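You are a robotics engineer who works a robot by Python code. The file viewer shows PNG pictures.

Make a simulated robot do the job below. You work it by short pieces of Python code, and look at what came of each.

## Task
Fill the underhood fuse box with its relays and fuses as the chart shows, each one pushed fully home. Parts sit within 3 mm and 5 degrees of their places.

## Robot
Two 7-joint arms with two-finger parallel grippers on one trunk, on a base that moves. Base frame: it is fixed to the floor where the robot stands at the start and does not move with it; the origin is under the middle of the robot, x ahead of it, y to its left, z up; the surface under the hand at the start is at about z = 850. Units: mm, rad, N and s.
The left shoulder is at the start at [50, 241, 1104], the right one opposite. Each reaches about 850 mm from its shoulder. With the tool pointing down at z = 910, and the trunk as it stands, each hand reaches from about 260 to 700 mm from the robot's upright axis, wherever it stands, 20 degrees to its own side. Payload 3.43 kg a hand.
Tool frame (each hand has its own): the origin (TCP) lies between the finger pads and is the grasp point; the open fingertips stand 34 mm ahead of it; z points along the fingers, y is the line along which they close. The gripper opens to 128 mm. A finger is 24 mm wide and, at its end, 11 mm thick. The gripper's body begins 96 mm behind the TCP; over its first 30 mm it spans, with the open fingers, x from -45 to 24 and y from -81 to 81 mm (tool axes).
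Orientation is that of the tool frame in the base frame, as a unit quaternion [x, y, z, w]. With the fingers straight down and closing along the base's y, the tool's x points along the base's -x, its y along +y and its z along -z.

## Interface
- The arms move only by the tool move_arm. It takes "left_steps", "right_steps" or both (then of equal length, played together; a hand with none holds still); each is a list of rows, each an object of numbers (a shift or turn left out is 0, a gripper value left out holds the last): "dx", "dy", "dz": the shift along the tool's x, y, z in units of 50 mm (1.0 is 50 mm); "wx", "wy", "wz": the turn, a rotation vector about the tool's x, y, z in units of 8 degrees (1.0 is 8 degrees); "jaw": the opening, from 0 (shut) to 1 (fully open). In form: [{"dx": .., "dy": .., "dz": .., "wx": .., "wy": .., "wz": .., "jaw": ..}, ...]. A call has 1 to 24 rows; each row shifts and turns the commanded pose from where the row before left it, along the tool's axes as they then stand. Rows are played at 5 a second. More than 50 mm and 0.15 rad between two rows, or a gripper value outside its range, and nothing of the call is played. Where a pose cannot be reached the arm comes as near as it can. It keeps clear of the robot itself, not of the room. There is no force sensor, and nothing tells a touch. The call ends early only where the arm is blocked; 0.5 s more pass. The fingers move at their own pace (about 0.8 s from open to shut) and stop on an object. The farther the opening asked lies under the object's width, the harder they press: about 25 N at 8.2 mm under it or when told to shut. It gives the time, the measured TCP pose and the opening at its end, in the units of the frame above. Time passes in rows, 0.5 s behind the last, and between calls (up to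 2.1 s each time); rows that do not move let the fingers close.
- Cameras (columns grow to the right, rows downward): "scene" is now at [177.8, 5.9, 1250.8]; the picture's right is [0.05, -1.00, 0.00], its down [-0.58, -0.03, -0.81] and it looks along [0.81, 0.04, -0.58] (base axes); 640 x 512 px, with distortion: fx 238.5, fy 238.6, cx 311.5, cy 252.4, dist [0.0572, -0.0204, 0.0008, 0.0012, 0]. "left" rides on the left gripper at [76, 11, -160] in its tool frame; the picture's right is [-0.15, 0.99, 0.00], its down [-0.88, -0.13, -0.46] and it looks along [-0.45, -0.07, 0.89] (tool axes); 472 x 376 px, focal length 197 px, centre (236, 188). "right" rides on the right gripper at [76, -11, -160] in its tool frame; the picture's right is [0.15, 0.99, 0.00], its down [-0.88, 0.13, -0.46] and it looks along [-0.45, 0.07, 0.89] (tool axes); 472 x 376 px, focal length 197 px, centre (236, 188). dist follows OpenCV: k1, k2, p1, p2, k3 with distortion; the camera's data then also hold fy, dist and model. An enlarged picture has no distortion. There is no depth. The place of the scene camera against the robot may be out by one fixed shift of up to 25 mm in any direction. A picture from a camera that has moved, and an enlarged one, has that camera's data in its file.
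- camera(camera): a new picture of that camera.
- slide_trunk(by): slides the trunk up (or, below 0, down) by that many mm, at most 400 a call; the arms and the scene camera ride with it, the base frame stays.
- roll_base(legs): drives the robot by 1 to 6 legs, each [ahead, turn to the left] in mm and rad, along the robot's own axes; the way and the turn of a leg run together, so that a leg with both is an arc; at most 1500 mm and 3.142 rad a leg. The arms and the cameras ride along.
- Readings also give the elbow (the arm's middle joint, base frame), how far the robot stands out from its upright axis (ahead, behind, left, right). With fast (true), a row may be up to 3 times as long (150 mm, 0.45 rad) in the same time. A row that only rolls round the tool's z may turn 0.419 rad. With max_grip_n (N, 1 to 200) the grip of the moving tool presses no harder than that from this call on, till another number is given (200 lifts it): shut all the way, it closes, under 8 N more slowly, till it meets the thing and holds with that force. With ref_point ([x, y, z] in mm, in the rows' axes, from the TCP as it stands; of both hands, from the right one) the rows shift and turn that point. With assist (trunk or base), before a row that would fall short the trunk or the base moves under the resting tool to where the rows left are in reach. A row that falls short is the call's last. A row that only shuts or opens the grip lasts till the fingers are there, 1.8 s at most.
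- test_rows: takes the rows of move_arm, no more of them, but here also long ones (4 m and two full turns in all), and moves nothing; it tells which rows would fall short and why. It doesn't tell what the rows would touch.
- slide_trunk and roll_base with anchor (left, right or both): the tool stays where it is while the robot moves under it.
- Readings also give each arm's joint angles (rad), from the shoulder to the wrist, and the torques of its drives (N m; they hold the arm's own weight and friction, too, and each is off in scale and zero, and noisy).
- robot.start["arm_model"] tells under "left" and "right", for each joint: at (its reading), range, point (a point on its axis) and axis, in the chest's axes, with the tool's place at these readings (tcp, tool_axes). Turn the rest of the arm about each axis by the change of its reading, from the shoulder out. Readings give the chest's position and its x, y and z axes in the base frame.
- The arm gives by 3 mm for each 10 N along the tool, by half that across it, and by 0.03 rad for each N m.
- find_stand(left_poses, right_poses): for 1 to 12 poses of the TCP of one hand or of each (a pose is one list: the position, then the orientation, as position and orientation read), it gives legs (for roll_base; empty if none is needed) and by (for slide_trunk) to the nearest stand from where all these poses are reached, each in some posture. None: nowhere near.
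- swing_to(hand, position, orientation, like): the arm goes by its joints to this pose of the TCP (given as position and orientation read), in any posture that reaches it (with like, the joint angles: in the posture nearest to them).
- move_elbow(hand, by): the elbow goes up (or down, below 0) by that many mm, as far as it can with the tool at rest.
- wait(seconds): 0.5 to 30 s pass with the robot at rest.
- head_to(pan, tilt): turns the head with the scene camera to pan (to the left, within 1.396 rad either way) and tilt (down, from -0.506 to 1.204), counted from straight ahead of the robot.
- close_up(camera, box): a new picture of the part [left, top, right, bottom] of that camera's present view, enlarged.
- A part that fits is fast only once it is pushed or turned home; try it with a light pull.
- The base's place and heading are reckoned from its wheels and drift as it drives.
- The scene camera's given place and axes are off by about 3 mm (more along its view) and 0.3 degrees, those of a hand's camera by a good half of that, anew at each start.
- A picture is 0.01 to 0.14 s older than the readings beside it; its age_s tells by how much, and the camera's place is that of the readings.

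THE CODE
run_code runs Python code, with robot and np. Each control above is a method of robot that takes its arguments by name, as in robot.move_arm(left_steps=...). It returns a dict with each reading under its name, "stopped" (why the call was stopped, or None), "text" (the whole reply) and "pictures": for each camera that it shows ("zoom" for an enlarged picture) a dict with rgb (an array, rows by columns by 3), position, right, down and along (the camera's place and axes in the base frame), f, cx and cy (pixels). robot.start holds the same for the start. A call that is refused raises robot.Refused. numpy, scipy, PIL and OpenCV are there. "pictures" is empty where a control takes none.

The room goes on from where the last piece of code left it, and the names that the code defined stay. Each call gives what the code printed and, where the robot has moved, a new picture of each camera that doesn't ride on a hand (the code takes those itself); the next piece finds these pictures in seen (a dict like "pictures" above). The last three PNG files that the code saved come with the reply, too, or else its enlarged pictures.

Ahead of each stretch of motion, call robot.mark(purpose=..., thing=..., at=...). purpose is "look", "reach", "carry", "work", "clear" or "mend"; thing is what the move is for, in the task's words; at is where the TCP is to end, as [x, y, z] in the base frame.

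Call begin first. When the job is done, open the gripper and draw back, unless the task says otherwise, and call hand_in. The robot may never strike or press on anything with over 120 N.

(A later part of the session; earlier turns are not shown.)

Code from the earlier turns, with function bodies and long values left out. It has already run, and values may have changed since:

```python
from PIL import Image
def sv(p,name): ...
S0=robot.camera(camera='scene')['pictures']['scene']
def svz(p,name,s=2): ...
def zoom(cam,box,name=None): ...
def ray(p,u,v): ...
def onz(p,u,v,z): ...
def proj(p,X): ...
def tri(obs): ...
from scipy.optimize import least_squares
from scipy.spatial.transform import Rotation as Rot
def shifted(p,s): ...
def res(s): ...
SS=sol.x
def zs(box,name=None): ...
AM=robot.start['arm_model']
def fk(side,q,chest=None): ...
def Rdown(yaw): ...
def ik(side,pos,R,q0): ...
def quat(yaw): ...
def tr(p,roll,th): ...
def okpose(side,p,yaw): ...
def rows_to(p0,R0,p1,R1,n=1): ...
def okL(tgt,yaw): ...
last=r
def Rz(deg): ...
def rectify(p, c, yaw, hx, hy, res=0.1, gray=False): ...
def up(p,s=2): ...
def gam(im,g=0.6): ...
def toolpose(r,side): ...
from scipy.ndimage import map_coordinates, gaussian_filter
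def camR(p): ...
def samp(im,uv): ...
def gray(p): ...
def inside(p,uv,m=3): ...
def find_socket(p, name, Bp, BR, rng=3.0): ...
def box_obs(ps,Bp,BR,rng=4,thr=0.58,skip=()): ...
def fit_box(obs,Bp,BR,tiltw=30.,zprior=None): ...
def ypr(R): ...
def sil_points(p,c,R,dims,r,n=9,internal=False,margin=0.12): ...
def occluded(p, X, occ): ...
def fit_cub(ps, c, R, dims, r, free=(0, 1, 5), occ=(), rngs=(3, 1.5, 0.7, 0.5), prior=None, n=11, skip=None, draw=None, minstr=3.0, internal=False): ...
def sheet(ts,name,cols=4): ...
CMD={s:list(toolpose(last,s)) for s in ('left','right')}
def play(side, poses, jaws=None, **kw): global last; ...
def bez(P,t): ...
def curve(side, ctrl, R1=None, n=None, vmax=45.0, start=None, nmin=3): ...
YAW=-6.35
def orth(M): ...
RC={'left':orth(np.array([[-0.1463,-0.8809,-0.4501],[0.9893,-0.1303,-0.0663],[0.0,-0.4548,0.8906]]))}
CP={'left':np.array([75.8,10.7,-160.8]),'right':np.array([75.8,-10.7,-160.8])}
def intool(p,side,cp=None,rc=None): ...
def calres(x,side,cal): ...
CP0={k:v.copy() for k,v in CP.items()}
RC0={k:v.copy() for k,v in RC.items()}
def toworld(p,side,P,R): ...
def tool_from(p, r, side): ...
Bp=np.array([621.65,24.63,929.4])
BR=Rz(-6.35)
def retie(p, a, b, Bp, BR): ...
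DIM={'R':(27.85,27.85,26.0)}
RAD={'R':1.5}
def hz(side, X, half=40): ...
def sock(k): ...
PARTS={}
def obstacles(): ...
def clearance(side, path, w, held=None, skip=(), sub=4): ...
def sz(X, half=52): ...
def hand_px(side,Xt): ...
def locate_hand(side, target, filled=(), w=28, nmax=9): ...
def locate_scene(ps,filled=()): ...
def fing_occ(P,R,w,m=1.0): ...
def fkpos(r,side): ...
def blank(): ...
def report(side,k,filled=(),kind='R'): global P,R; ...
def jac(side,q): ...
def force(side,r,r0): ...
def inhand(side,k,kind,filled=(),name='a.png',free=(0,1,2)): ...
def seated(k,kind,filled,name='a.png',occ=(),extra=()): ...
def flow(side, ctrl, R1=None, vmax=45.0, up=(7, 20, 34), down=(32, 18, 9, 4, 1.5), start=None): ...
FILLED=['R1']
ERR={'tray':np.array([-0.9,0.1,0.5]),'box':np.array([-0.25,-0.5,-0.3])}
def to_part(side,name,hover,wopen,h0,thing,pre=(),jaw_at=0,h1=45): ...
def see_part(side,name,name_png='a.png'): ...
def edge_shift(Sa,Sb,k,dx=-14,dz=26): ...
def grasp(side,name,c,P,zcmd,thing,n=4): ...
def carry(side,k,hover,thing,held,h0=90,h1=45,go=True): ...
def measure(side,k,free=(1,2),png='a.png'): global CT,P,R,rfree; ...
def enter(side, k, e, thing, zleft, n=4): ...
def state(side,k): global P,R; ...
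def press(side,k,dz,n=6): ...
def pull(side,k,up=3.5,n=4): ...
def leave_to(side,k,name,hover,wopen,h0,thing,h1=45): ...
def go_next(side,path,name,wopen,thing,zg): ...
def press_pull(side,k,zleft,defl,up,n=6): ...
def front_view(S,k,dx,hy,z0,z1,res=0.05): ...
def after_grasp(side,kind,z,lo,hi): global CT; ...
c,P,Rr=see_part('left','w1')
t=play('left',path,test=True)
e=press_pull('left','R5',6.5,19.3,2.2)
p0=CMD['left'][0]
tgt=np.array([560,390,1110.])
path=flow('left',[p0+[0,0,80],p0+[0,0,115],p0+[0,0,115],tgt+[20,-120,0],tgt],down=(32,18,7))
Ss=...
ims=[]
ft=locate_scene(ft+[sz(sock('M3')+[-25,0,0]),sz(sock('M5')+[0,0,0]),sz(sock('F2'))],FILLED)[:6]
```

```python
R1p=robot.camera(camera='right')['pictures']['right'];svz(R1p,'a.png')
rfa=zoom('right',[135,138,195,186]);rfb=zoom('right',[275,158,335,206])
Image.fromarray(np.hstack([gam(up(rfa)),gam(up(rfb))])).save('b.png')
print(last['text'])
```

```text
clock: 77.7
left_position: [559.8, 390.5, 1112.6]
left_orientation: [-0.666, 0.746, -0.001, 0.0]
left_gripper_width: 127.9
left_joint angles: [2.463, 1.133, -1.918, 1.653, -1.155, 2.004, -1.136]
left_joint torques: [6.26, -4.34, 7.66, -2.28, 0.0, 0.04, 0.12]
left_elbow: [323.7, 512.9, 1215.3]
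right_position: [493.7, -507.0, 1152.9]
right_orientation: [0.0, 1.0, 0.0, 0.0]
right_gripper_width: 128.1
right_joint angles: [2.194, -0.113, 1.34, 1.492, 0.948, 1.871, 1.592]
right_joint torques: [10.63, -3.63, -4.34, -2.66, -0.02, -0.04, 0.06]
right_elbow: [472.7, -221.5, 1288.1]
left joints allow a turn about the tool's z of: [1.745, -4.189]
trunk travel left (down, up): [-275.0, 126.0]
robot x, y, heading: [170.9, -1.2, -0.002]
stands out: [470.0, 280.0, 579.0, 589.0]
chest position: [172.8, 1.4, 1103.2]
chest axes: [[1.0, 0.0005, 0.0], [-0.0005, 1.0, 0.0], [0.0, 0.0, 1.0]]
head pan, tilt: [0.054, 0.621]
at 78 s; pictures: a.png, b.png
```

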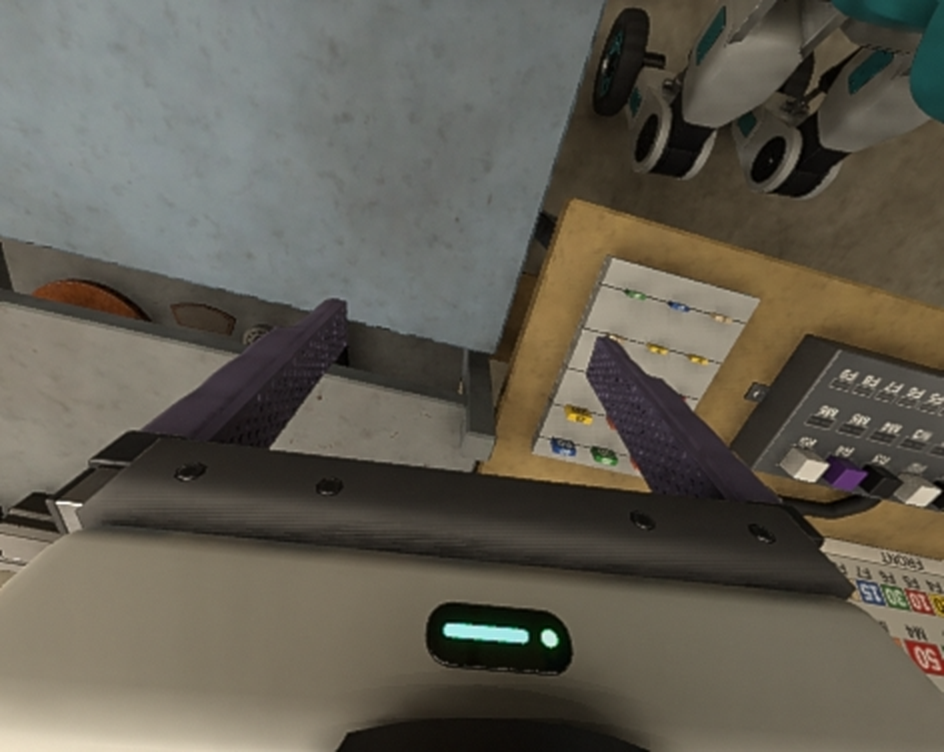

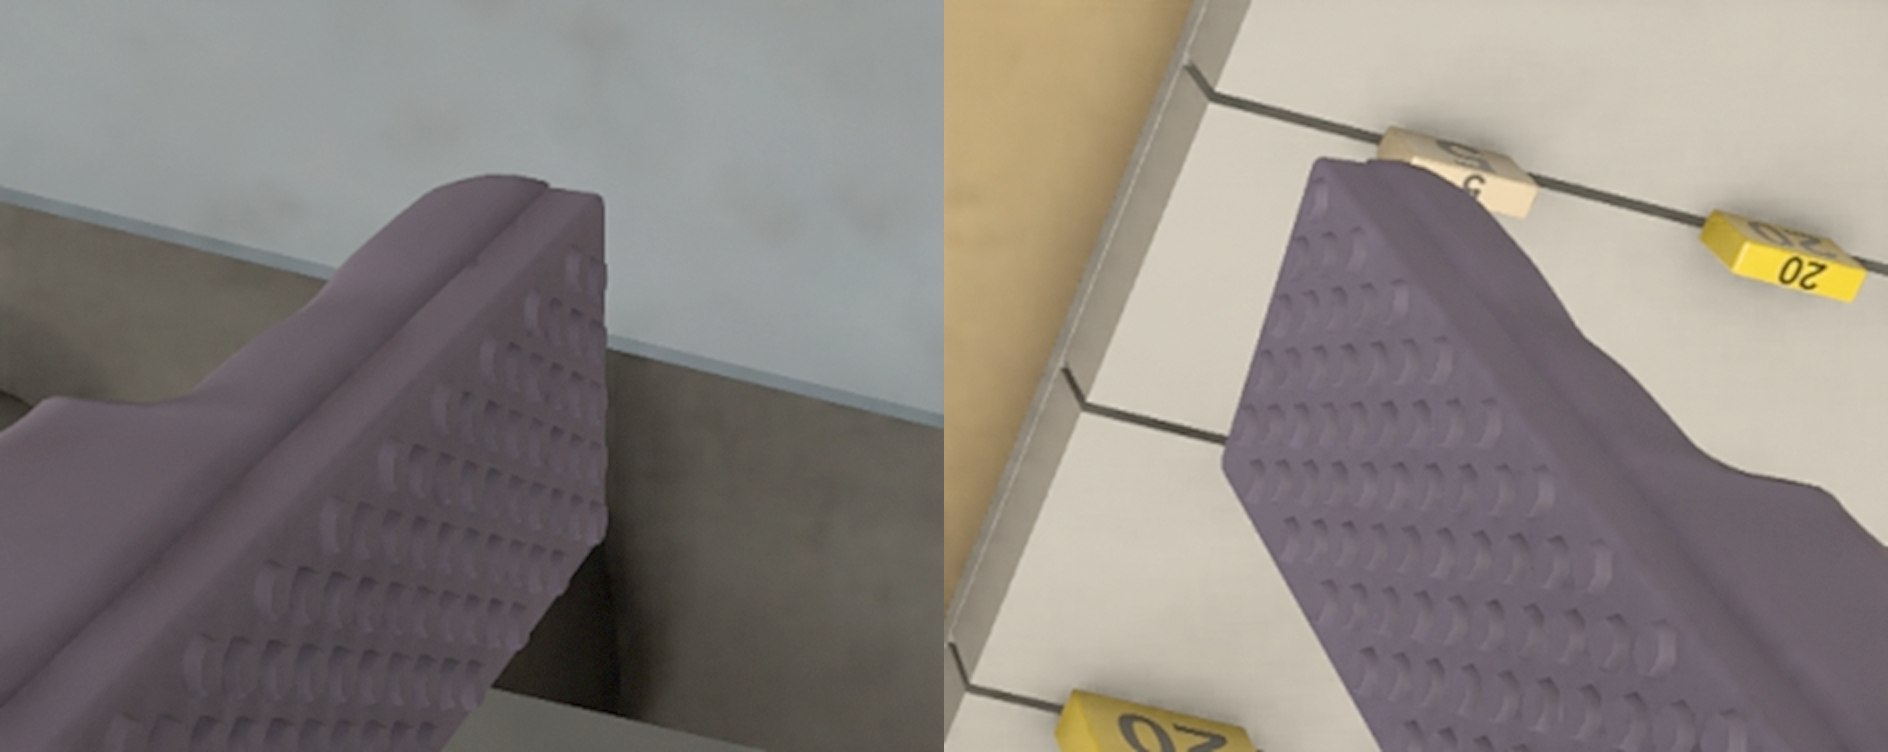

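```python
calR=[(rfa,(602/2,196/2),1,-1,128.1),(rfa,(603/2,538/2),-1,-1,128.1),(rfb,((1318-944)/2,159/2),1,1,128.1),(rfb,((1222-944)/2,463/2),-1,1,128.1)]
s=least_squares(lambda x:calres([x[0],x[1],x[2],11.64,0.87,x[3]],'right',calR),[0,0,0,0]);print(s.x,s.fun)
CP['right']=CP0['right']+s.x[:3];RC['right']=Rz(s.x[3])@RC0['right']
Pr,Rr_=tool_from(R1p,last,'right');print(Pr,ypr(Rr_))
rbx=[toworld(zoom('right',b),'right',Pr,Rr_) for b in ([395,170,472,232],)]
ob=box_obs(rbx,Bp,BR,5,0.55,skip=FILLED);a,b,e=fit_box(ob,Bp,BR,100);print(len(ob),a-Bp,ypr(b),e)
rt=[toworld(zoom('right',b),'right',Pr,Rr_) for b in ([295,130,375,194],[255,185,335,249])]
rt=[retie(p,a,b,Bp,BR) for p in rt]
FU={'m40a':(712.15,-252.78),'m30':(705.26,-306.81),'m60':(698.64,-361.17),'m50':(662.26,-247.24),'m40b':(656.64,-302.15),'m20':(650.27,-356.37),'f10a':(612.07,-246.74),'f10b':(606.55,-296.09),'f15a':(600.47,-345.84),'f20a':(562.62,-241.4),'f20b':(556.16,-290.52),'f5a':(550.65,-339.93),'f5b':(512.54,-235.86),'f15b':(506.9,-285.17),'f30':(501.51,-334.74)}
def bestview(ps,X):
    d=[np.abs(proj(p,X)[0]/p['rgb'].shape[1::-1]-0.5).max() for p in ps];return ps[int(np.argmin(d))]
dr=[]
for k in ('m20','m60','m30','f30','f15b','f5b','f20b','f20a'):
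    dims=(8.9,29.2,21.6) if k[0]=='m' else (5.1,19.1,12.4);X=np.array([*FU[k],901+dims[2]/2])
    c,Rr,d,info=fit_cub([bestview(ft,X),bestview(rt,X)],X,Rz(YAW),dims,0.6,free=(0,1,2,5,6,7,8),rngs=(3,2,1.2,0.7,0.5),draw=dr);print(k,c,ypr(Rr),d,info,'bottom %.2f top %.2f'%(c[2]-d[2]/2,c[2]+d[2]/2))
sheet(dr,'a.png',4)
```

```text
[ 0.89 -0.01  1.74  0.21] [ 0.01  0.27 -0.04 -0.3  -0.02 -0.11  0.06  0.13]
[ 493.26 -507.67 1152.13] [-179.96    0.05 -180.  ]
8 [ 2.17  0.2  -1.4 ] [-6.48 -0.04 -0.01] 0.05167156941296492
m20 [ 649.96 -356.13  912.25] [-6.52  0.    0.  ] [ 8.73 28.72 22.15] {'n': 129, 'inl': 98, 'mad': 0.061} bottom 901.17 top 923.32
m60 [ 699.74 -361.78  912.14] [-6.38  0.    0.  ] [ 8.77 28.78 21.88] {'n': 121, 'inl': 91, 'mad': 0.048} bottom 901.20 top 923.08
m30 [ 705.77 -307.05  912.59] [-6.41  0.    0.  ] [ 8.56 28.9  21.17] {'n': 112, 'inl': 87, 'mad': 0.046} bottom 902.01 top 923.18
f30 [ 501.2  -334.4   907.53] [-6.31  0.    0.  ] [ 5.07 18.78 12.49] {'n': 129, 'inl': 113, 'mad': 0.029} bottom 901.28 top 913.77
f15b [ 506.74 -284.64  907.53] [-6.37  0.    0.  ] [ 5.05 18.79 12.46] {'n': 128, 'inl': 120, 'mad': 0.025} bottom 901.30 top 913.76
f5b [ 512.28 -234.92  907.4 ] [-6.32  0.    0.  ] [ 5.11 18.71 12.78] {'n': 124, 'inl': 110, 'mad': 0.056} bottom 901.01 top 913.79
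f20b [ 556.51 -290.24  907.39] [-6.35  0.    0.  ] [ 4.94 18.83 12.33] {'n': 128, 'inl': 112, 'mad': 0.041} bottom 901.22 top 913.55
f20a [ 562.07 -240.47  907.4 ] [-6.49  0.    0.  ] [ 4.89 18.8  12.33] {'n': 129, 'inl': 118, 'mad': 0.062} bottom 901.24 top 913.57
at 78 s; pictures: a.png
```

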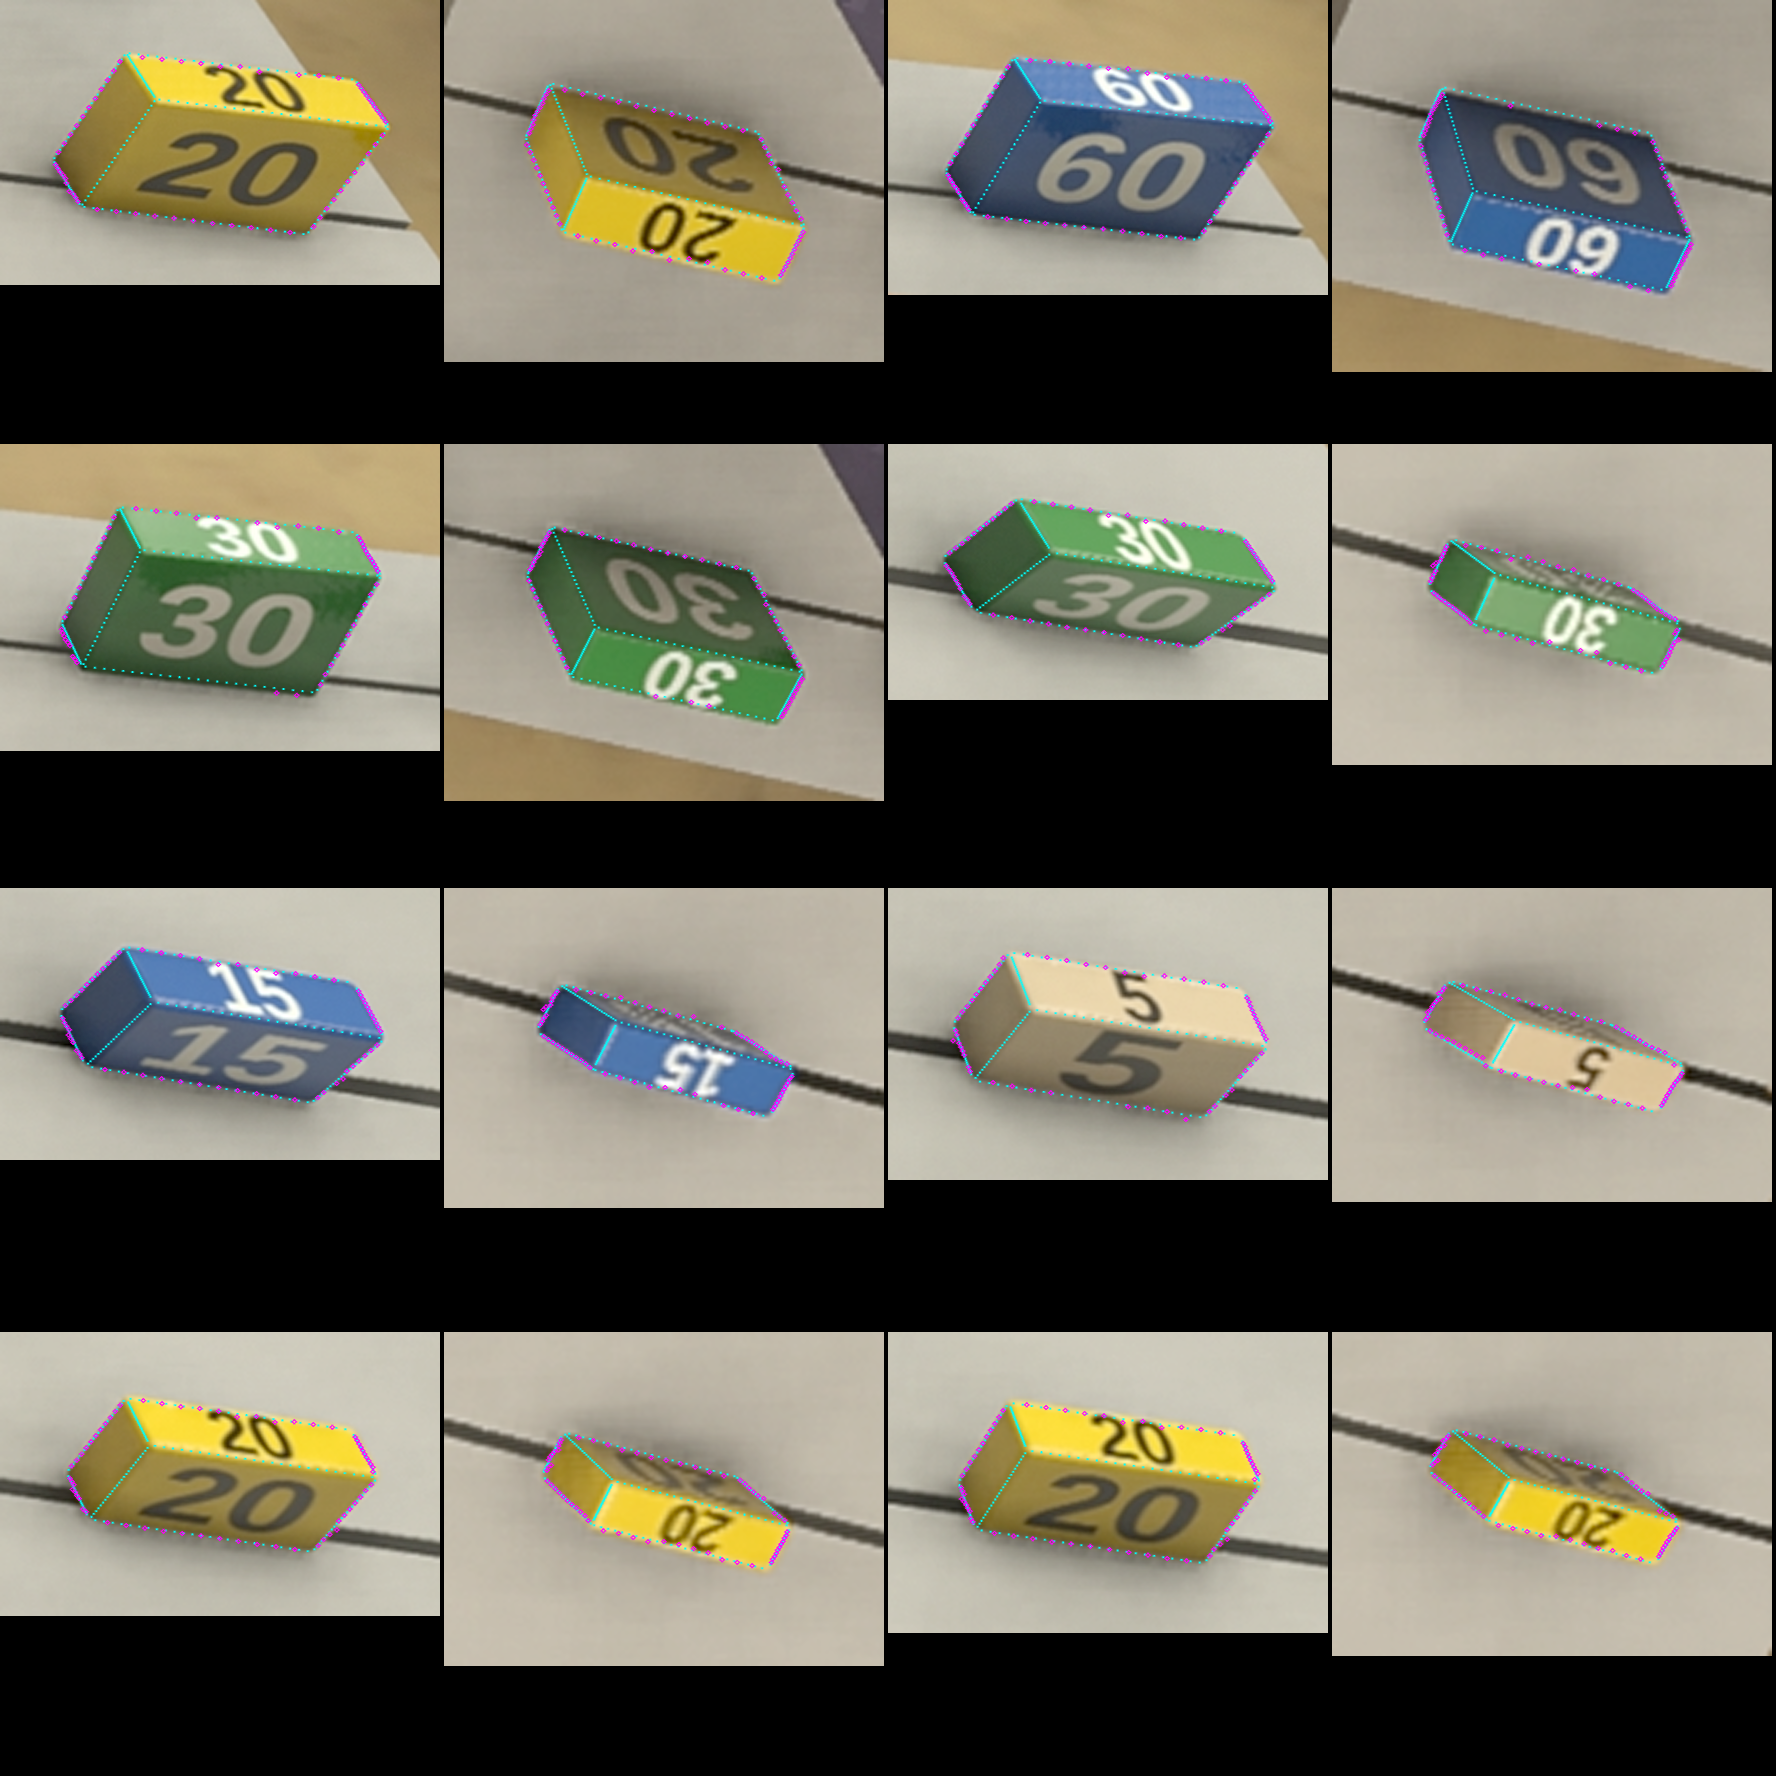

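```python
DIM.update(M=(8.85,28.85,22.0),F=(5.05,18.85,12.45));RAD.update(M=0.6,F=0.6)
FB={}
for k in FU:
    kind=k[0].upper();X=np.array([*FU[k],901.2+DIM[kind][2]/2])
    c,Rr,d,info=fit_cub([bestview(ft,X)],X,Rz(YAW),DIM[kind],0.6,free=(0,1,5),rngs=(2,1.2,0.7,0.5));FB[k]=BR.T@(c-Bp);print(k,c,FB[k],ypr(Rr)[0].round(2),info)
raw=zoom('scene',[200,262,300,342]);good=ft[0]
DS=(camR(raw).T@(good['position']-raw['position']),camR(raw).T@camR(good));print(DS[0],np.degrees(Rot.from_matrix(DS[1]).as_rotvec()))
th=10;Rb=Rz(th);Cb=np.array([172,0.5,1104.])
q0=np.array(last['right_joint angles'])
for tg in [(600,-340,1100),(560,-380,1130),(650,-356,1040),(650,-356,975)]:
    q1,e=ik('right',Rb.T@(np.array(tg)-Cb),Rdown(YAW-90-th),np.array([2.2,0.9,-1.8,1.5,-1.1,1.7,-0.8]));print(tg,q1,round(e,2))
    for t in np.linspace(0,1,7):
        p,Rf,el=fk('right',q0+(q1-q0)*t);print('    tcp',Rb@p+Cb,'z',Rb@Rf[:,2],'elbow',Rb@el+Cb)
```

```text
m40a [ 711.87 -252.3   912.2 ] [ 120.29 -265.26  -17.2 ] -5.89 {'n': 64, 'inl': 59, 'mad': 0.049}
m30 [ 705.76 -307.07  912.2 ] [ 120.28 -320.36  -17.2 ] -5.96 {'n': 63, 'inl': 59, 'mad': 0.021}
m60 [ 699.64 -361.69  912.2 ] [ 120.24 -375.32  -17.2 ] -5.92 {'n': 65, 'inl': 62, 'mad': 0.059}
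m50 [ 662.16 -246.76  912.2 ] [  70.27 -265.24  -17.2 ] -6.18 {'n': 66, 'inl': 64, 'mad': 0.03}
m40b [ 655.99 -301.36  912.2 ] [  70.18 -320.19  -17.2 ] -5.84 {'n': 65, 'inl': 61, 'mad': 0.053}
m20 [ 649.92 -356.15  912.2 ] [  70.21 -375.32  -17.2 ] -5.92 {'n': 64, 'inl': 59, 'mad': 0.022}
f10a [ 611.88 -246.09  907.43] [  20.24 -270.14  -21.97] -5.56 {'n': 66, 'inl': 66, 'mad': 0.022}
f10b [ 606.31 -295.81  907.43] [  20.2  -320.17  -21.97] -5.65 {'n': 64, 'inl': 62, 'mad': 0.023}
f15a [ 600.75 -345.62  907.43] [  20.18 -370.29  -21.97] -5.92 {'n': 63, 'inl': 62, 'mad': 0.021}
f20a [ 562.08 -240.47  907.43] [ -29.88 -270.06  -21.97] -5.76 {'n': 65, 'inl': 60, 'mad': 0.026}
f20b [ 556.47 -290.19  907.43] [ -29.96 -320.1   -21.97] -5.84 {'n': 65, 'inl': 60, 'mad': 0.028}
f5a [ 550.98 -340.05  907.43] [ -29.9  -370.26  -21.97] -6.07 {'n': 63, 'inl': 57, 'mad': 0.04}
f5b [ 512.33 -234.96  907.43] [ -79.93 -270.09  -21.97] -5.98 {'n': 62, 'inl': 58, 'mad': 0.051}
f15b [ 506.78 -284.71  907.43] [ -79.95 -320.14  -21.97] -6.24 {'n': 64, 'inl': 60, 'mad': 0.023}
f30 [ 501.24 -334.49  907.43] [ -79.95 -370.23  -21.97] -6.29 {'n': 64, 'inl': 60, 'mad': 0.021}
[16.47 10.38 -6.53] [ 0.21  0.09 -0.14]
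(600, -340, 1100) [ 2.59  1.23 -2.04  1.74 -1.16  2.01 -0.76] 0.01
    tcp [ 576.78 -444.15 1152.34] z [ 0.  0. -1.] elbow [ 505.9  -169.64 1288.8 ]
    tcp [ 348.22 -498.65 1252.69] z [-0.24 -0.13 -0.96] elbow [ 495.5  -236.34 1310.1 ]
    tcp [ 188.79 -378.16 1316.52] z [-0.42  0.09 -0.9 ] elbow [ 477.12 -298.1  1318.2 ]
    tcp [ 203.79 -207.52 1344.73] z [-0.31  0.4  -0.86] elbow [ 455.7  -355.36 1312.16]
    tcp [ 359.58 -130.46 1327.44] z [-0.02  0.49 -0.87] elbow [ 433.19 -408.95 1291.1 ]
    tcp [ 528.92 -195.64 1244.96] z [ 0.14  0.29 -0.95] elbow [ 409.12 -457.82 1254.24]
    tcp [ 600. -340. 1100.] z [ 0.  0. -1.] elbow [ 382.28 -498.08 1201.92]
(560, -380, 1130) [ 2.97  1.2  -2.42  1.71 -1.09  2.01 -0.87] 25.01
    tcp [ 576.78 -444.15 1152.34] z [ 0.  0. -1.] elbow [ 505.9  -169.64 1288.8 ]
    tcp [ 331.05 -497.19 1269.15] z [-0.18 -0.17 -0.97] elbow [ 481.65 -236.25 1324.74]
    tcp [ 157.78 -361.56 1319.9 ] z [-0.33  0.02 -0.94] elbow [ 449.28 -297.57 1342.95]
    tcp [ 178.02 -184.09 1336.88] z [-0.21  0.32 -0.92] elbow [ 416.96 -355.03 1342.39]
    tcp [ 343.97 -123.58 1329.49] z [ 0.07  0.4  -0.91] elbow [ 388.68 -410.05 1322.55]
    tcp [ 513.46 -214.71 1263.99] z [ 0.19  0.23 -0.96] elbow [ 365.6  -460.86 1282.84]
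    tcp [ 580.21 -367.1  1122.91] z [-0. -0. -1.] elbow [ 348.32 -501.85 1224.36]
(650, -356, 1040) [ 2.26  1.25 -1.88  1.66 -1.33  1.9  -0.87] 0.0
    tcp [ 576.78 -444.15 1152.34] z [ 0.  0. -1.] elbow [ 505.9  -169.64 1288.8 ]
    tcp [ 355.06 -501.66 1249.09] z [-0.33 -0.13 -0.94] elbow [ 506.66 -235.82 1296.81]
    tcp [ 206.58 -380.57 1333.04] z [-0.57  0.13 -0.81] elbow [ 498.97 -297.29 1294.18]
    tcp [ 237.99 -202.03 1373.91] z [-0.46  0.5  -0.73] elbow [ 485.65 -354.17 1280.62]
    tcp [ 414.3  -117.3  1338.66] z [-0.11  0.63 -0.77] elbow [ 466.94 -407.18 1255.74]
    tcp [ 594.48 -187.95 1216.41] z [ 0.13  0.4  -0.91] elbow [ 440.82 -455.56 1219.52]
    tcp [ 650. -356. 1040.] z [-0.  0. -1.] elbow [ 404.73 -496.13 1173.19]
(650, -356, 975) [ 2.16  1.32 -1.93  1.75 -1.39  1.76 -0.86] 0.0
    tcp [ 576.78 -444.15 1152.34] z [ 0.  0. -1.] elbow [ 505.9  -169.64 1288.8 ]
    tcp [ 346.89 -504.18 1247.  ] z [-0.36 -0.14 -0.92] elbow [ 509.87 -238.75 1292.54]
    tcp [ 199.23 -372.68 1334.89] z [-0.62  0.15 -0.77] elbow [ 504.18 -302.88 1285.32]
    tcp [ 246.3  -184.51 1373.9 ] z [-0.48  0.55 -0.68] elbow [ 491.25 -362.03 1267.19]
    tcp [ 438.92 -102.32 1321.76] z [-0.1   0.67 -0.73] elbow [ 470.7 -416.7 1238.1]
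    tcp [ 617.35 -183.28 1172.74] z [ 0.14  0.41 -0.9 ] elbow [ 439.87 -465.71 1198.69]
    tcp [ 650. -356.  975.] z [-0.  0. -1.] elbow [ 396.   -505.23 1151.18]
at 78 s; pictures: 545_zoom.png
```

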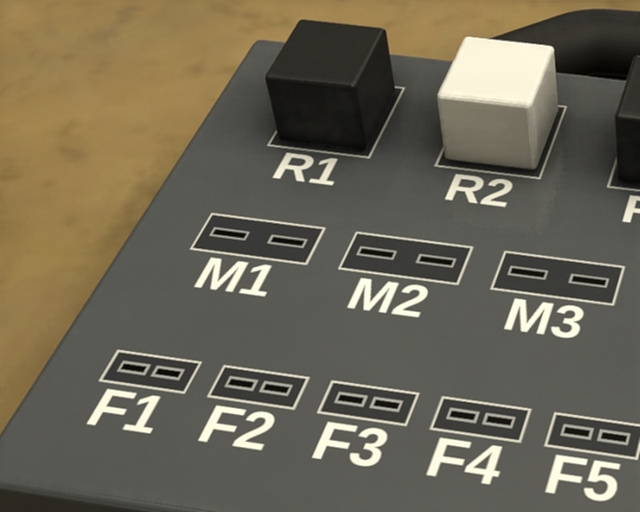

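```python
for k in FB:
    gx=[120.25,70.25,20.2,-29.9,-79.95];gy=[-265.25,-320.3,-375.3] if k[0]=='m' else [-270.1,-320.15,-370.25]
    FB[k][0]=min(gx,key=lambda v:abs(v-FB[k][0]));FB[k][1]=min(gy,key=lambda v:abs(v-FB[k][1]))
robot.mark(purpose='reach',thing='20 A maxi fuse',at=[577,-444,1152])
r=robot.roll_base(legs=[[0,0.175]]);last=r;print(r['text'])
def fixscene(p):
    q=dict(p);Rc=camR(p);q['position']=np.array(p['position'])+Rc@DS[0];M=Rc@DS[1];q['right'],q['down'],q['along']=M[:,0],M[:,1],M[:,2];return q
def zs(box,name=None): return fixscene(zoom('scene',box,name))
seen_scene=fixscene(robot.camera(camera='scene')['pictures']['scene'])
def sz(X,half=52):
    p=seen_scene;d=camR(p).T@(np.array(X)-p['position']);x,y=d[:2]/d[2];r2=x*x+y*y;k=1+0.0572*r2-0.0204*r2*r2
    u,v=311.5+238.5*x*k,252.4+238.6*y*k
    u=min(max(u,half),640-half)
    return zs([u-half,v-half*0.8,u+half,v+half*0.8])
def locate_scene(ps,filled=()):
    ob=box_obs(ps,Bp,BR,3,0.68,skip=filled);a,b,e=fit_box(ob,Bp,BR,200.)
    print(' scene: sockets',len(ob),'rms %.3f'%e,a-Bp,ypr(b));return [retie(p,a,b,Bp,BR) for p in ps]
ps=[sz(sock(k)+[-20,0,0]) for k in ('M2','M5')];sv(ps[0],'a.png')
ob=box_obs(ps,Bp,BR,9,0.68,skip=FILLED);a,b,e=fit_box(ob,Bp,BR,200.);print(len(ob),a,a-Bp,ypr(b),e)
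```

```text
clock: 79.1
left_position: [486.1, 452.3, 1112.6]
left_orientation: [0.729, -0.684, 0.0, 0.0]
left_gripper_width: 127.9
left_joint angles: [2.461, 1.133, -1.918, 1.653, -1.155, 2.002, -1.134]
left_joint torques: [5.68, -4.64, 7.91, -2.72, 0.0, 0.01, 0.09]
left_elbow: [230.4, 530.2, 1217.0]
right_position: [576.6, -444.1, 1151.6]
right_orientation: [-0.088, 0.996, 0.0, 0.0]
right_gripper_width: 128.1
right_joint angles: [2.194, -0.113, 1.339, 1.492, 0.948, 1.871, 1.59]
right_joint torques: [11.24, -3.59, -4.5, -2.52, -0.04, -0.09, 0.03]
right_elbow: [505.3, -170.2, 1286.8]
trunk travel left (down, up): [-275.0, 126.0]
robot x, y, heading: [173.3, 3.6, 0.172]
stands out: [470.0, 280.0, 579.0, 589.0]
chest position: [172.3, 1.5, 1103.2]
chest axes: [[0.9846, 0.1748, 0.0], [-0.1748, 0.9846, -0.0001], [0.0, 0.0001, 1.0]]
head pan, tilt: [0.054, 0.621]
15 [624.74  22.52 929.55] [ 3.09 -2.11  0.15] [-6.43  0.    0.01] 0.027871010062089755
at 79 s; pictures: scene, a.png
```

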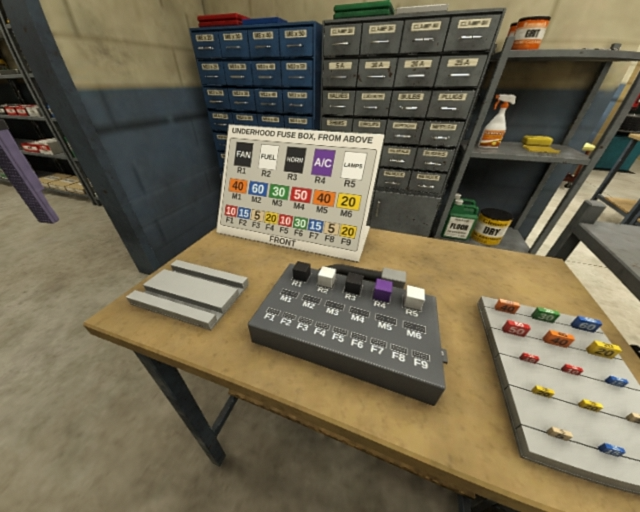

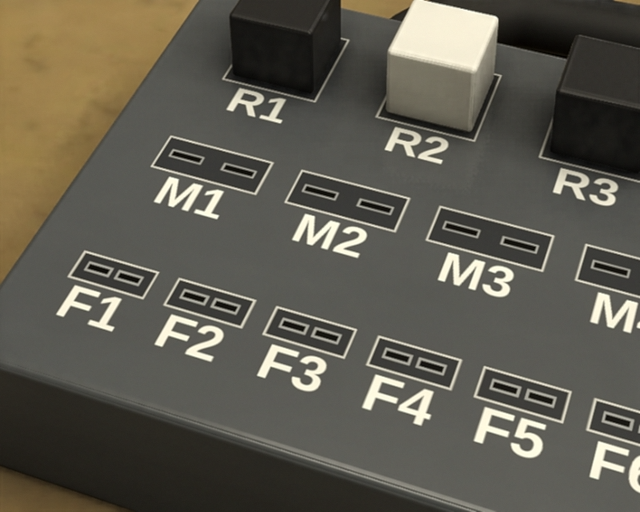

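```python
raw=zoom('scene',[200,262,300,342]);good=retie(fixscene(raw),a,b,Bp,BR)
DS=(camR(raw).T@(good['position']-raw['position']),camR(raw).T@camR(good));seen_scene=fixscene(robot.camera(camera='scene')['pictures']['scene'])
R2p=robot.camera(camera='right')['pictures']['right']
Pr,Rr_=tool_from(R2p,last,'right');cam=toworld(R2p,'right',Pr,Rr_);uv=proj(cam,[sock(k) for k in ('M6','M2','F9','F3')]);print(uv)
u,v=uv.mean(0);u=min(u,432)
rbx=[toworld(zoom('right',[u-40,v-32,u+40,v+32],'a.png'),'right',Pr,Rr_)]
ob=box_obs(rbx,Bp,BR,6,0.55,skip=FILLED);a,b,e=fit_box(ob,Bp,BR,100);print(len(ob),a-Bp,ypr(b),e)
CMD['right']=list(toolpose(last,'right'));CMD['left']=list(toolpose(last,'left'))
for k in FB: PARTS[k]=(Bp+BR@FB[k],k[0].upper())
RR=Rdown(YAW-90)
path=curve('right',[PARTS['m20'][0]+[0,0,150],PARTS['m20'][0]+[0,0,60]],RR)
print(play('right',path,test=True))
print(robot.test_rows(right_steps=rows_to(*CMD['right'],sock('M1')+[0,0,60],RR,6))['text'])
Cb=np.array(last['chest position']);Rb=np.array(last['chest axes']).T
for X in [PARTS['f5b'][0]+[0,0,z] for z in (30,90,130)]+[PARTS['m60'][0]+[0,0,z] for z in (30,130)]+[sock('F1')+[0,0,z] for z in (20,100)]:
    print(X,*ik('right',Rb.T@(X-Cb),Rb.T@RR,np.array([2.1,0.9,-1.9,1.5,-1.2,1.6,-0.6])))
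```

```text
[[384.95 199.06]
 [439.73 224.83]
 [398.35 179.89]
 [455.37 208.58]]
10 [ 1.92 -0.7  -1.45] [-6.47 -0.05  0.03] 0.04801455225175405
right hand would fall short: row 13, 14, 15, 16, 17 (row 13: joint 6, 7 at its end (1 is at the shoulder); short by 16.0 mm and 0.14 rad; another posture of the arm reaches the last pose; with assist the robot looks for a place from which the rows are in reach)
right hand would fall short: row 2, 3, 4, 5, 6 (row 2: the arm would meet the robot's body; short by 22.0 mm and 0.07 rad; another posture of the arm reaches the last pose; with assist the robot looks for a place from which the rows are in reach)
[ 512.32 -234.97  937.43] [ 2.17  1.35 -1.91  2.4  -1.31  1.64 -0.25] 0.0062965815343753
[ 512.32 -234.97  997.43] [ 2.29  1.3  -1.82  2.32 -1.13  1.77 -0.25] 0.005659558027621586
[ 512.32 -234.97 1037.43] [ 2.37  1.26 -1.78  2.24 -1.03  1.84 -0.25] 0.005328954903530729
[ 699.65 -361.67  942.2 ] [ 2.08  1.21 -2.    1.56 -1.4   1.63 -0.97] 0.002259775959511846
[ 699.65 -361.67 1042.2 ] [ 2.23  1.12 -1.93  1.42 -1.33  1.85 -1.  ] 0.0024736915162214914
[586.77 145.23 949.4 ] [ 1.98 -0.03 -1.82  1.36 -1.11  1.42  0.02] 0.004641278578959197
[ 586.77  145.23 1029.4 ] [ 2.11 -0.04 -1.76  1.24 -1.    1.56 -0.05] 0.0053524626120572795
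at 79 s; pictures: scene, a.png
```

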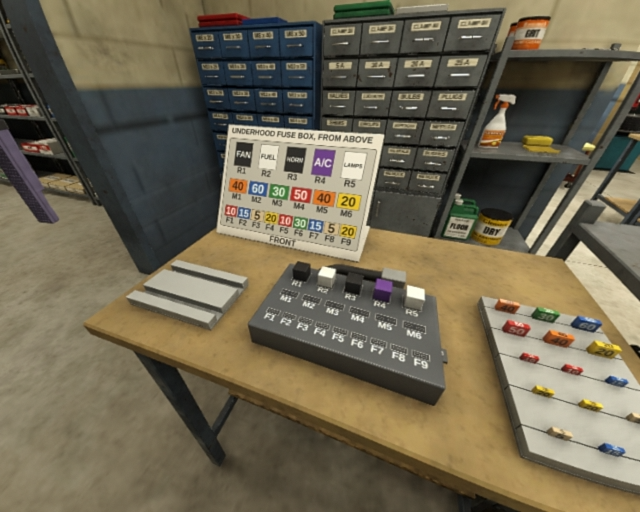

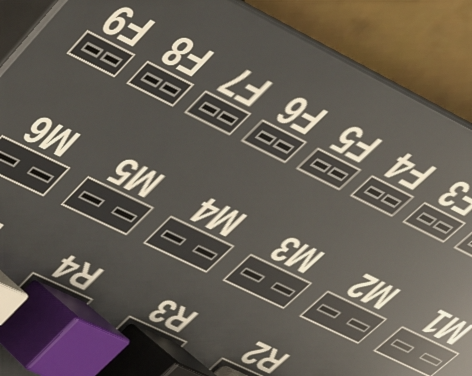

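```python
print('cart post',tri([(shifted(dict(S0,f=238.5*1.04),SS),543,222),(R1p,239,222)]))
tg=np.array([650,-335,1085.])
q1,e=ik('right',Rb.T@(tg-Cb),Rb.T@RR,np.array([2.3,1.1,-1.95,1.5,-1.25,1.9,-0.85]));print(q1,e)
robot.mark(purpose='reach',thing='20 A maxi fuse',at=list(map(float,PARTS['m20'][0]+[0,0,28])))
try:
    r=robot.swing_to(hand='right',position=list(map(float,tg)),orientation=list(map(float,Rot.from_matrix(RR).as_quat())),like=list(map(float,q1)))
    last=r;print(r['text']);CMD['right']=[tg,RR]
except robot.Refused as ex: print('refused',ex)
```

```text
cart post (array([ 654.08, -476.96,  995.96]), [2.62, 2.62])
[ 2.37  1.15 -1.92  1.59 -1.24  1.96 -0.84] 0.0008029762499053612
refused it found no way there; nothing moved
at 79 s; pictures: scene
```

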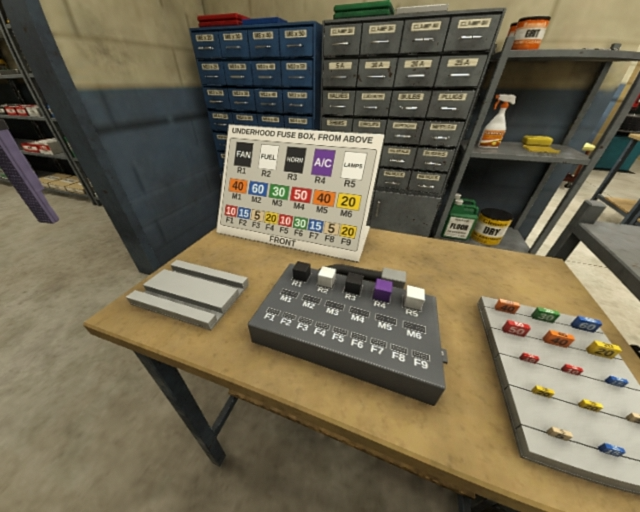

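```python
from scipy.optimize import minimize
q0=np.array(last['right_joint angles']);lo,hi=np.array(AM['right']['range']).T
def wfk(q):
    p,Rf,el=fk('right',q);return Rb@p+Cb,Rb@Rf,Rb@el+Cb
def segdev(qa,qb,n=9):
    Ps=np.array([wfk(qa+(qb-qa)*t)[0] for t in np.linspace(0,1,n)]);a,b=Ps[0],Ps[-1];d=b-a
    t=np.clip((Ps-a)@d/max(d@d,1e-6),0,1);dev=np.linalg.norm(Ps-a-t[:,None]*d,axis=1).max()
    return dev,min(a[2],b[2])-Ps[:,2].min(),np.linalg.norm(np.diff(Ps,axis=0),axis=1).sum(),Ps
goal=PARTS['m20'][0]+[0,0,90]
def cost(q):
    dev,sink,L,Ps=segdev(q0,q,7);p,Rf,el=wfk(q);ang=np.linalg.norm(Rot.from_matrix(Rf@RR.T).as_rotvec())
    return L+np.linalg.norm(p-goal)+150*ang+5*max(0,dev-170)+5*max(0,sink-30)+5*max(0,1075-p[2])
res=[]
for q3 in (-0.6,-1.0,-1.4):
  for q4 in (0.4,1.0):
    b=list(zip(lo+0.12,hi-0.12));b[2]=(q3-0.01,q3)
    s=minimize(cost,np.array([1.8,0.6,q3,q4,-0.8,1.8,-0.6]),bounds=b,method='SLSQP',options=dict(maxiter=60))
    p,Rf,el=wfk(s.x);print(q3,s.x,round(s.fun),np.round(segdev(q0,s.x)[:3]),'tcp',p,'z',Rf[:,2],'elbow',el);res.append(s.x)
```

```text
-0.6 [ 0.42 -0.28 -0.6   2.39  1.28  1.89 -2.33] 674 [ 55.   0. 299.] tcp [ 543.34 -240.46 1075.  ] z [ 0.45 -0.87 -0.22] elbow [ 379.17 -108.28  840.44]
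-0.6 [ 0.4  -0.28 -0.6   2.39  1.19  1.89  2.88] 719 [ 61.   0. 295.] tcp [ 524.73 -249.96 1075.  ] z [ 0.37 -0.91 -0.2 ] elbow [ 374.22 -109.16  837.93]
-1.0 [ 1.74  0.53 -1.    0.39  2.45  1.88 -2.18] 1081 [170.   0. 503.] tcp [ 752.46 -568.09 1258.86] z [-0.36 -0.93 -0.01] elbow [ 554.24 -321.29 1160.5 ]
-1.0 [ 1.78  0.5  -1.    0.5   2.51  1.88 -2.08] 1093 [170.   0. 513.] tcp [ 776.21 -530.02 1286.09] z [-0.22 -0.97 -0.05] elbow [ 554.98 -311.07 1171.55]
-1.4 [ 1.6   0.49 -1.4   0.15  2.22  1.89 -2.05] 1204 [170.   0. 536.] tcp [ 751.   -520.57 1274.56] z [-0.45 -0.64  0.63] elbow [ 564.67 -303.61 1114.51]
-1.4 [-0.84  2.11 -1.41  0.15  1.27  1.89 -2.34] 866 [169.   0. 493.] tcp [ 655.97 -650.3  1076.6 ] z [ 0.38  0.33 -0.86] elbow [ 418.76 -480.16 1195.6 ]
at 79 s; pictures: none, as the robot has not moved
```

```python
def tipz(q):
    p,Rf,el=wfk(q);return (p+Rf@[0,0,34])[2]
def qend(z,x=650,y=-340): return ik('right',Rb.T@(np.array([x,y,z])-Cb),Rb.T@RR,np.array([2.1,1.1,-1.8,1.5,-1.3,1.9,-0.85]))[0]
q1=qend(1060);print(q1)
def cost2(q):
    c=0
    for qa,qb in ((q0,q),(q,q1)):
        dev,sink,L,Ps=segdev(qa,qb,7);c+=L+5*max(0,dev-150)+5*max(0,sink-20)+60*np.linalg.norm(qb-qa)
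    p,Rf,el=wfk(q);return c+5*max(0,1080-p[2])+5*max(0,1010-el[2])+100*np.arccos(-Rf[2,2])
for init in ([1.5,0.4,-0.2,1.2,-0.1,1.9,0.4],[1.7,0.4,-0.2,0.5,0,1.9,0.4],[1.2,0.5,-0.4,1.5,-0.3,1.9,0.4]):
    b=list(zip(lo+0.1,hi-0.1))
    s=minimize(cost2,np.array(init),bounds=b,method='SLSQP',options=dict(maxiter=80));qm=s.x
    print(qm,round(s.fun),np.round(segdev(q0,qm)[:3]),np.round(segdev(qm,q1)[:3]))
for qa,qb in ((q0,qm),(qm,q1)):
    for t in np.linspace(0,1,6):
        p,Rf,el=wfk(qa+(qb-qa)*t);print('   tcp',p,'z',Rf[:,2],'x',Rf[:,0],'elbow',el)
```

```text
[ 2.2   1.21 -1.75  1.64 -1.31  1.96 -0.83]
[ 1.58  0.76 -0.    2.4   0.05  1.91  0.47] 1422 [154.   0. 534.] [150.   0. 540.]
[ 1.2   0.03  0.25  1.15 -0.32  1.91  0.6 ] 1593 [150.   0. 496.] [150.   0. 580.]
[ 1.6   0.71 -0.08  2.41  0.04  1.91  0.45] 1419 [154.   0. 535.] [150.   0. 540.]
   tcp [ 577.47 -442.82 1151.84] z [ 0.  0. -1.] x [-0.98 -0.18 -0.  ] elbow [ 506.39 -168.23 1288.04]
   tcp [ 435.95 -487.2  1148.04] z [-0.2  -0.   -0.98] x [-0.98  0.09  0.2 ] elbow [ 530.79 -213.39 1261.35]
   tcp [ 318.83 -455.19 1163.19] z [-0.35  0.07 -0.93] x [-0.87  0.34  0.35] elbow [ 545.74 -257.98 1229.89]
   tcp [ 255.97 -377.37 1175.9 ] z [-0.4   0.15 -0.9 ] x [-0.73  0.54  0.41] elbow [ 550.77 -301.36 1196.15]
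   tcp [ 247.14 -293.98 1164.43] z [-0.38  0.18 -0.91] x [-0.59  0.71  0.39] elbow [ 545.86 -343.05 1162.5 ]
   tcp [ 267.43 -238.62 1120.76] z [-0.36  0.1  -0.93] x [-0.51  0.81  0.28] elbow [ 531.26 -382.69 1131.25]
   tcp [ 267.43 -238.62 1120.76] z [-0.36  0.1  -0.93] x [-0.51  0.81  0.28] elbow [ 531.26 -382.69 1131.25]
   tcp [ 315.56 -180.97 1152.23] z [-0.35  0.2  -0.92] x [-0.43  0.84  0.34] elbow [ 513.59 -404.48 1155.03]
   tcp [ 397.62 -144.39 1159.44] z [-0.26  0.28 -0.92] x [-0.32  0.88  0.35] elbow [ 492.35 -426.16 1171.73]
   tcp [ 499.85 -154.24 1143.6 ] z [-0.13  0.28 -0.95] x [-0.19  0.93  0.3 ] elbow [ 468.54 -447.57 1180.91]
   tcp [ 594.34 -222.35 1108.65] z [-0.02  0.18 -0.98] x [-0.04  0.98  0.18] elbow [ 443.13 -468.25 1182.34]
   tcp [ 650.   -340.   1060.01] z [-0. -0. -1.] x [0.11 0.99 0.  ] elbow [ 417.12 -487.44 1176.02]
at 79 s; pictures: none, as the robot has not moved
```

```python
def bodygap(q):
    p,Rf,el=fk('right',q);g=1e9
    for X in ([0,0,34],[0,81,-100],[0,-81,-100],[100,0,-160],[0,0,-236]):
        w=p+Rf@np.array(X,float)
        d=np.maximum(np.abs(w-[0,0,0])-[190,180,450],0);g=min(g,np.linalg.norm(d))
        a=np.array([50,-241,0.]);t=np.clip((w-a)@(el-a)/((el-a)@(el-a)),0,1);g=min(g,np.linalg.norm(w-a-t*(el-a))-60)
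    return g
def cost3(q):
    c=cost2(q)
    for qa,qb in ((q0,q),(q,q1)):
        c+=sum(3*max(0,110-bodygap(qa+(qb-qa)*t)) for t in (0.25,0.5,0.75,1.0))
    return c
out=[]
for init in ([1.5,0.4,-0.2,1.2,-0.1,1.9,0.4],[1.2,0.03,0.25,1.15,-0.32,1.9,0.6],[1.4,0.8,-0.3,1.2,-0.3,1.9,0.4],[1.6,0.3,-1.2,1.0,0.6,1.9,0.4]):
    b=list(zip(lo+0.1,hi-0.1));b[1]=(0.1,1.4)
    s=minimize(cost3,np.array(init),bounds=b,method='SLSQP',options=dict(maxiter=80));qm=s.x;out.append((s.fun,qm))
    print(qm,round(s.fun),np.round(segdev(q0,qm)[:3]),np.round(segdev(qm,q1)[:3]))
qm=min(out,key=lambda a:a[0])[1]
for qa,qb in ((q0,qm),(qm,q1)):
    for t in np.linspace(0,1,6):
        q=qa+(qb-qa)*t;p,Rf,el=wfk(q);print('   tcp',p,'z',Rf[:,2],'elbow',el,'gap',round(bodygap(q)))
```

```text
[ 1.2   0.1   0.29  0.94 -0.32  1.91  0.57] 1607 [155.   0. 498.] [153.   0. 564.]
[ 1.2   0.1   0.29  0.94 -0.31  1.91  0.53] 1608 [154.   0. 497.] [154.   0. 564.]
[ 1.2   0.1  -0.06  1.15 -0.02  1.91  0.32] 1644 [159.   0. 516.] [151.   0. 563.]
[ 1.2   0.1   0.17  1.19 -0.27  1.91  0.52] 1626 [160.   0. 509.] [150.   0. 560.]
   tcp [ 577.47 -442.82 1151.84] z [ 0.  0. -1.] elbow [ 506.39 -168.23 1288.04] gap 146
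   tcp [ 521.6  -479.61 1183.4 ] z [-0.41 -0.25 -0.88] elbow [ 538.18 -174.64 1238.98] gap 143
   tcp [ 493.13 -474.74 1247.94] z [-0.75 -0.38 -0.54] elbow [ 560.1  -181.99 1184.66] gap 147
   tcp [ 509.2  -422.12 1314.17] z [-0.94 -0.34 -0.08] elbow [ 571.31 -190.52 1126.99] gap 156
   tcp [ 568.19 -328.   1342.18] z [-0.92 -0.14  0.36] elbow [ 571.24 -200.44 1068.03] gap 169
   tcp [ 646.35 -211.62 1298.79] z [-0.75  0.17  0.64] elbow [ 559.69 -211.95 1009.99] gap 185
   tcp [ 646.35 -211.62 1298.79] z [-0.75  0.17  0.64] elbow [ 559.69 -211.95 1009.99] gap 185
   tcp [ 586.06 -115.96 1330.18] z [-0.79  0.6   0.15] elbow [ 569.95 -270.23 1073.18] gap 174
   tcp [ 584.33  -71.82 1278.53] z [-0.54  0.74 -0.4 ] elbow [ 555.97 -329.52 1128.9 ] gap 186
   tcp [ 625.16 -109.6  1202.89] z [-0.21  0.59 -0.78] elbow [ 521.52 -387.87 1168.57] gap 179
   tcp [ 658.73 -214.53 1131.67] z [-0.01  0.29 -0.96] elbow [ 472.57 -442.04 1185.56] gap 171
   tcp [ 650.   -340.   1060.01] z [-0. -0. -1.] elbow [ 417.12 -487.44 1176.02] gap 151
at 79 s; pictures: none, as the robot has not moved
```

```python
def cost4(q): return cost3(q)+8*max(0,1050-wfk(q)[2][2])
b=list(zip(lo+0.1,hi-0.1));b[1]=(0.1,1.4)
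qm=minimize(cost4,qm,bounds=b,method='SLSQP',options=dict(maxiter=80)).x
tg=np.array([650,-345,1060.]);q1=qend(1060,650,-345)
print(qm,np.round(segdev(q0,qm)[:3]),np.round(segdev(qm,q1)[:3]),wfk(qm)[0],wfk(qm)[2])
assert segdev(q0,qm)[0]<180 and segdev(qm,q1)[0]<180
pm,Rm,_=wfk(qm)
robot.mark(purpose='reach',thing='20 A maxi fuse',at=list(map(float,PARTS['m20'][0]+[0,0,28])))
try:
    r=robot.swing_to(hand='right',position=list(map(float,pm)),orientation=list(map(float,Rot.from_matrix(Rm).as_quat())),like=list(map(float,qm)))
    last=r;print(r['clock'],r['stopped'],r['right_position'],r['right_joint angles'],r['right_elbow'])
    assert not r['stopped'] and np.abs(np.array(r['right_joint angles'])-qm).max()<0.5
    r=robot.swing_to(hand='right',position=list(map(float,tg)),orientation=list(map(float,Rot.from_matrix(RR).as_quat())),like=list(map(float,q1)))
    last=r;print(r['text']);CMD['right']=[tg,RR]
except robot.Refused as ex: print('refused',ex)
```

```text
[ 1.34  0.1   0.41  0.77 -0.45  1.91  0.58] [161.   0. 512.] [151.   0. 579.] [ 671.74 -224.98 1334.1 ] [ 569.45 -212.54 1050.  ]
refused it found no way there; nothing moved
at 79 s; pictures: scene
```

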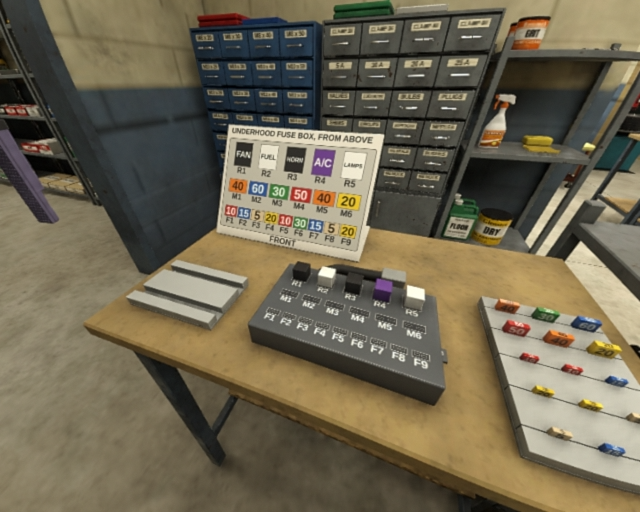

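```python
def rows_of(side,poses):
    p,R=CMD[side];rows=[]
    for p1,R1 in poses:
        d=R.T@(np.array(p1)-p)/50;w=np.degrees(Rot.from_matrix(R.T@R1).as_rotvec())/8
        rows.append({k:float(v) for k,v in zip(('dx','dy','dz','wx','wy','wz'),np.r_[d,w])});p,R=np.array(p1,float),R1
    return rows
def tryq(qs,n=8,tail=True):
    poses=[]
    for qa,qb in zip(qs[:-1],qs[1:]):
        poses+=[wfk(qa+(qb-qa)*t)[:2] for t in np.linspace(0,1,n+1)[1:]]
    if tail: poses+=[(PARTS['m20'][0]+[0,0,30],RR),(sock('M6')+[0,0,80],RR),(sock('M1')+[0,0,40],RR)]
    return robot.test_rows(right_steps=rows_of('right',poses))['text']
print(tryq([q0,qm,q1]))
for mid in ([1.2,0.1,0.29,0.94,-0.32,1.8,0.57],[1.6,0.7,-0.08,2.0,0.04,1.8,0.45],(q0+q1)/2,[1.5,0.4,-0.2,1.2,-0.1,1.5,0.4]):
    print(np.array(mid),tryq([q0,np.array(mid),q1]))
```

```text
every row is in reach
[ 1.2   0.1   0.29  0.94 -0.32  1.8   0.57] every row is in reach
[ 1.6   0.7  -0.08  2.    0.04  1.8   0.45] every row is in reach
[ 2.2   0.55 -0.21  1.56 -0.19  1.92  0.38] every row is in reach
[ 1.5  0.4 -0.2  1.2 -0.1  1.5  0.4] every row is in reach
at 79 s; pictures: scene
```

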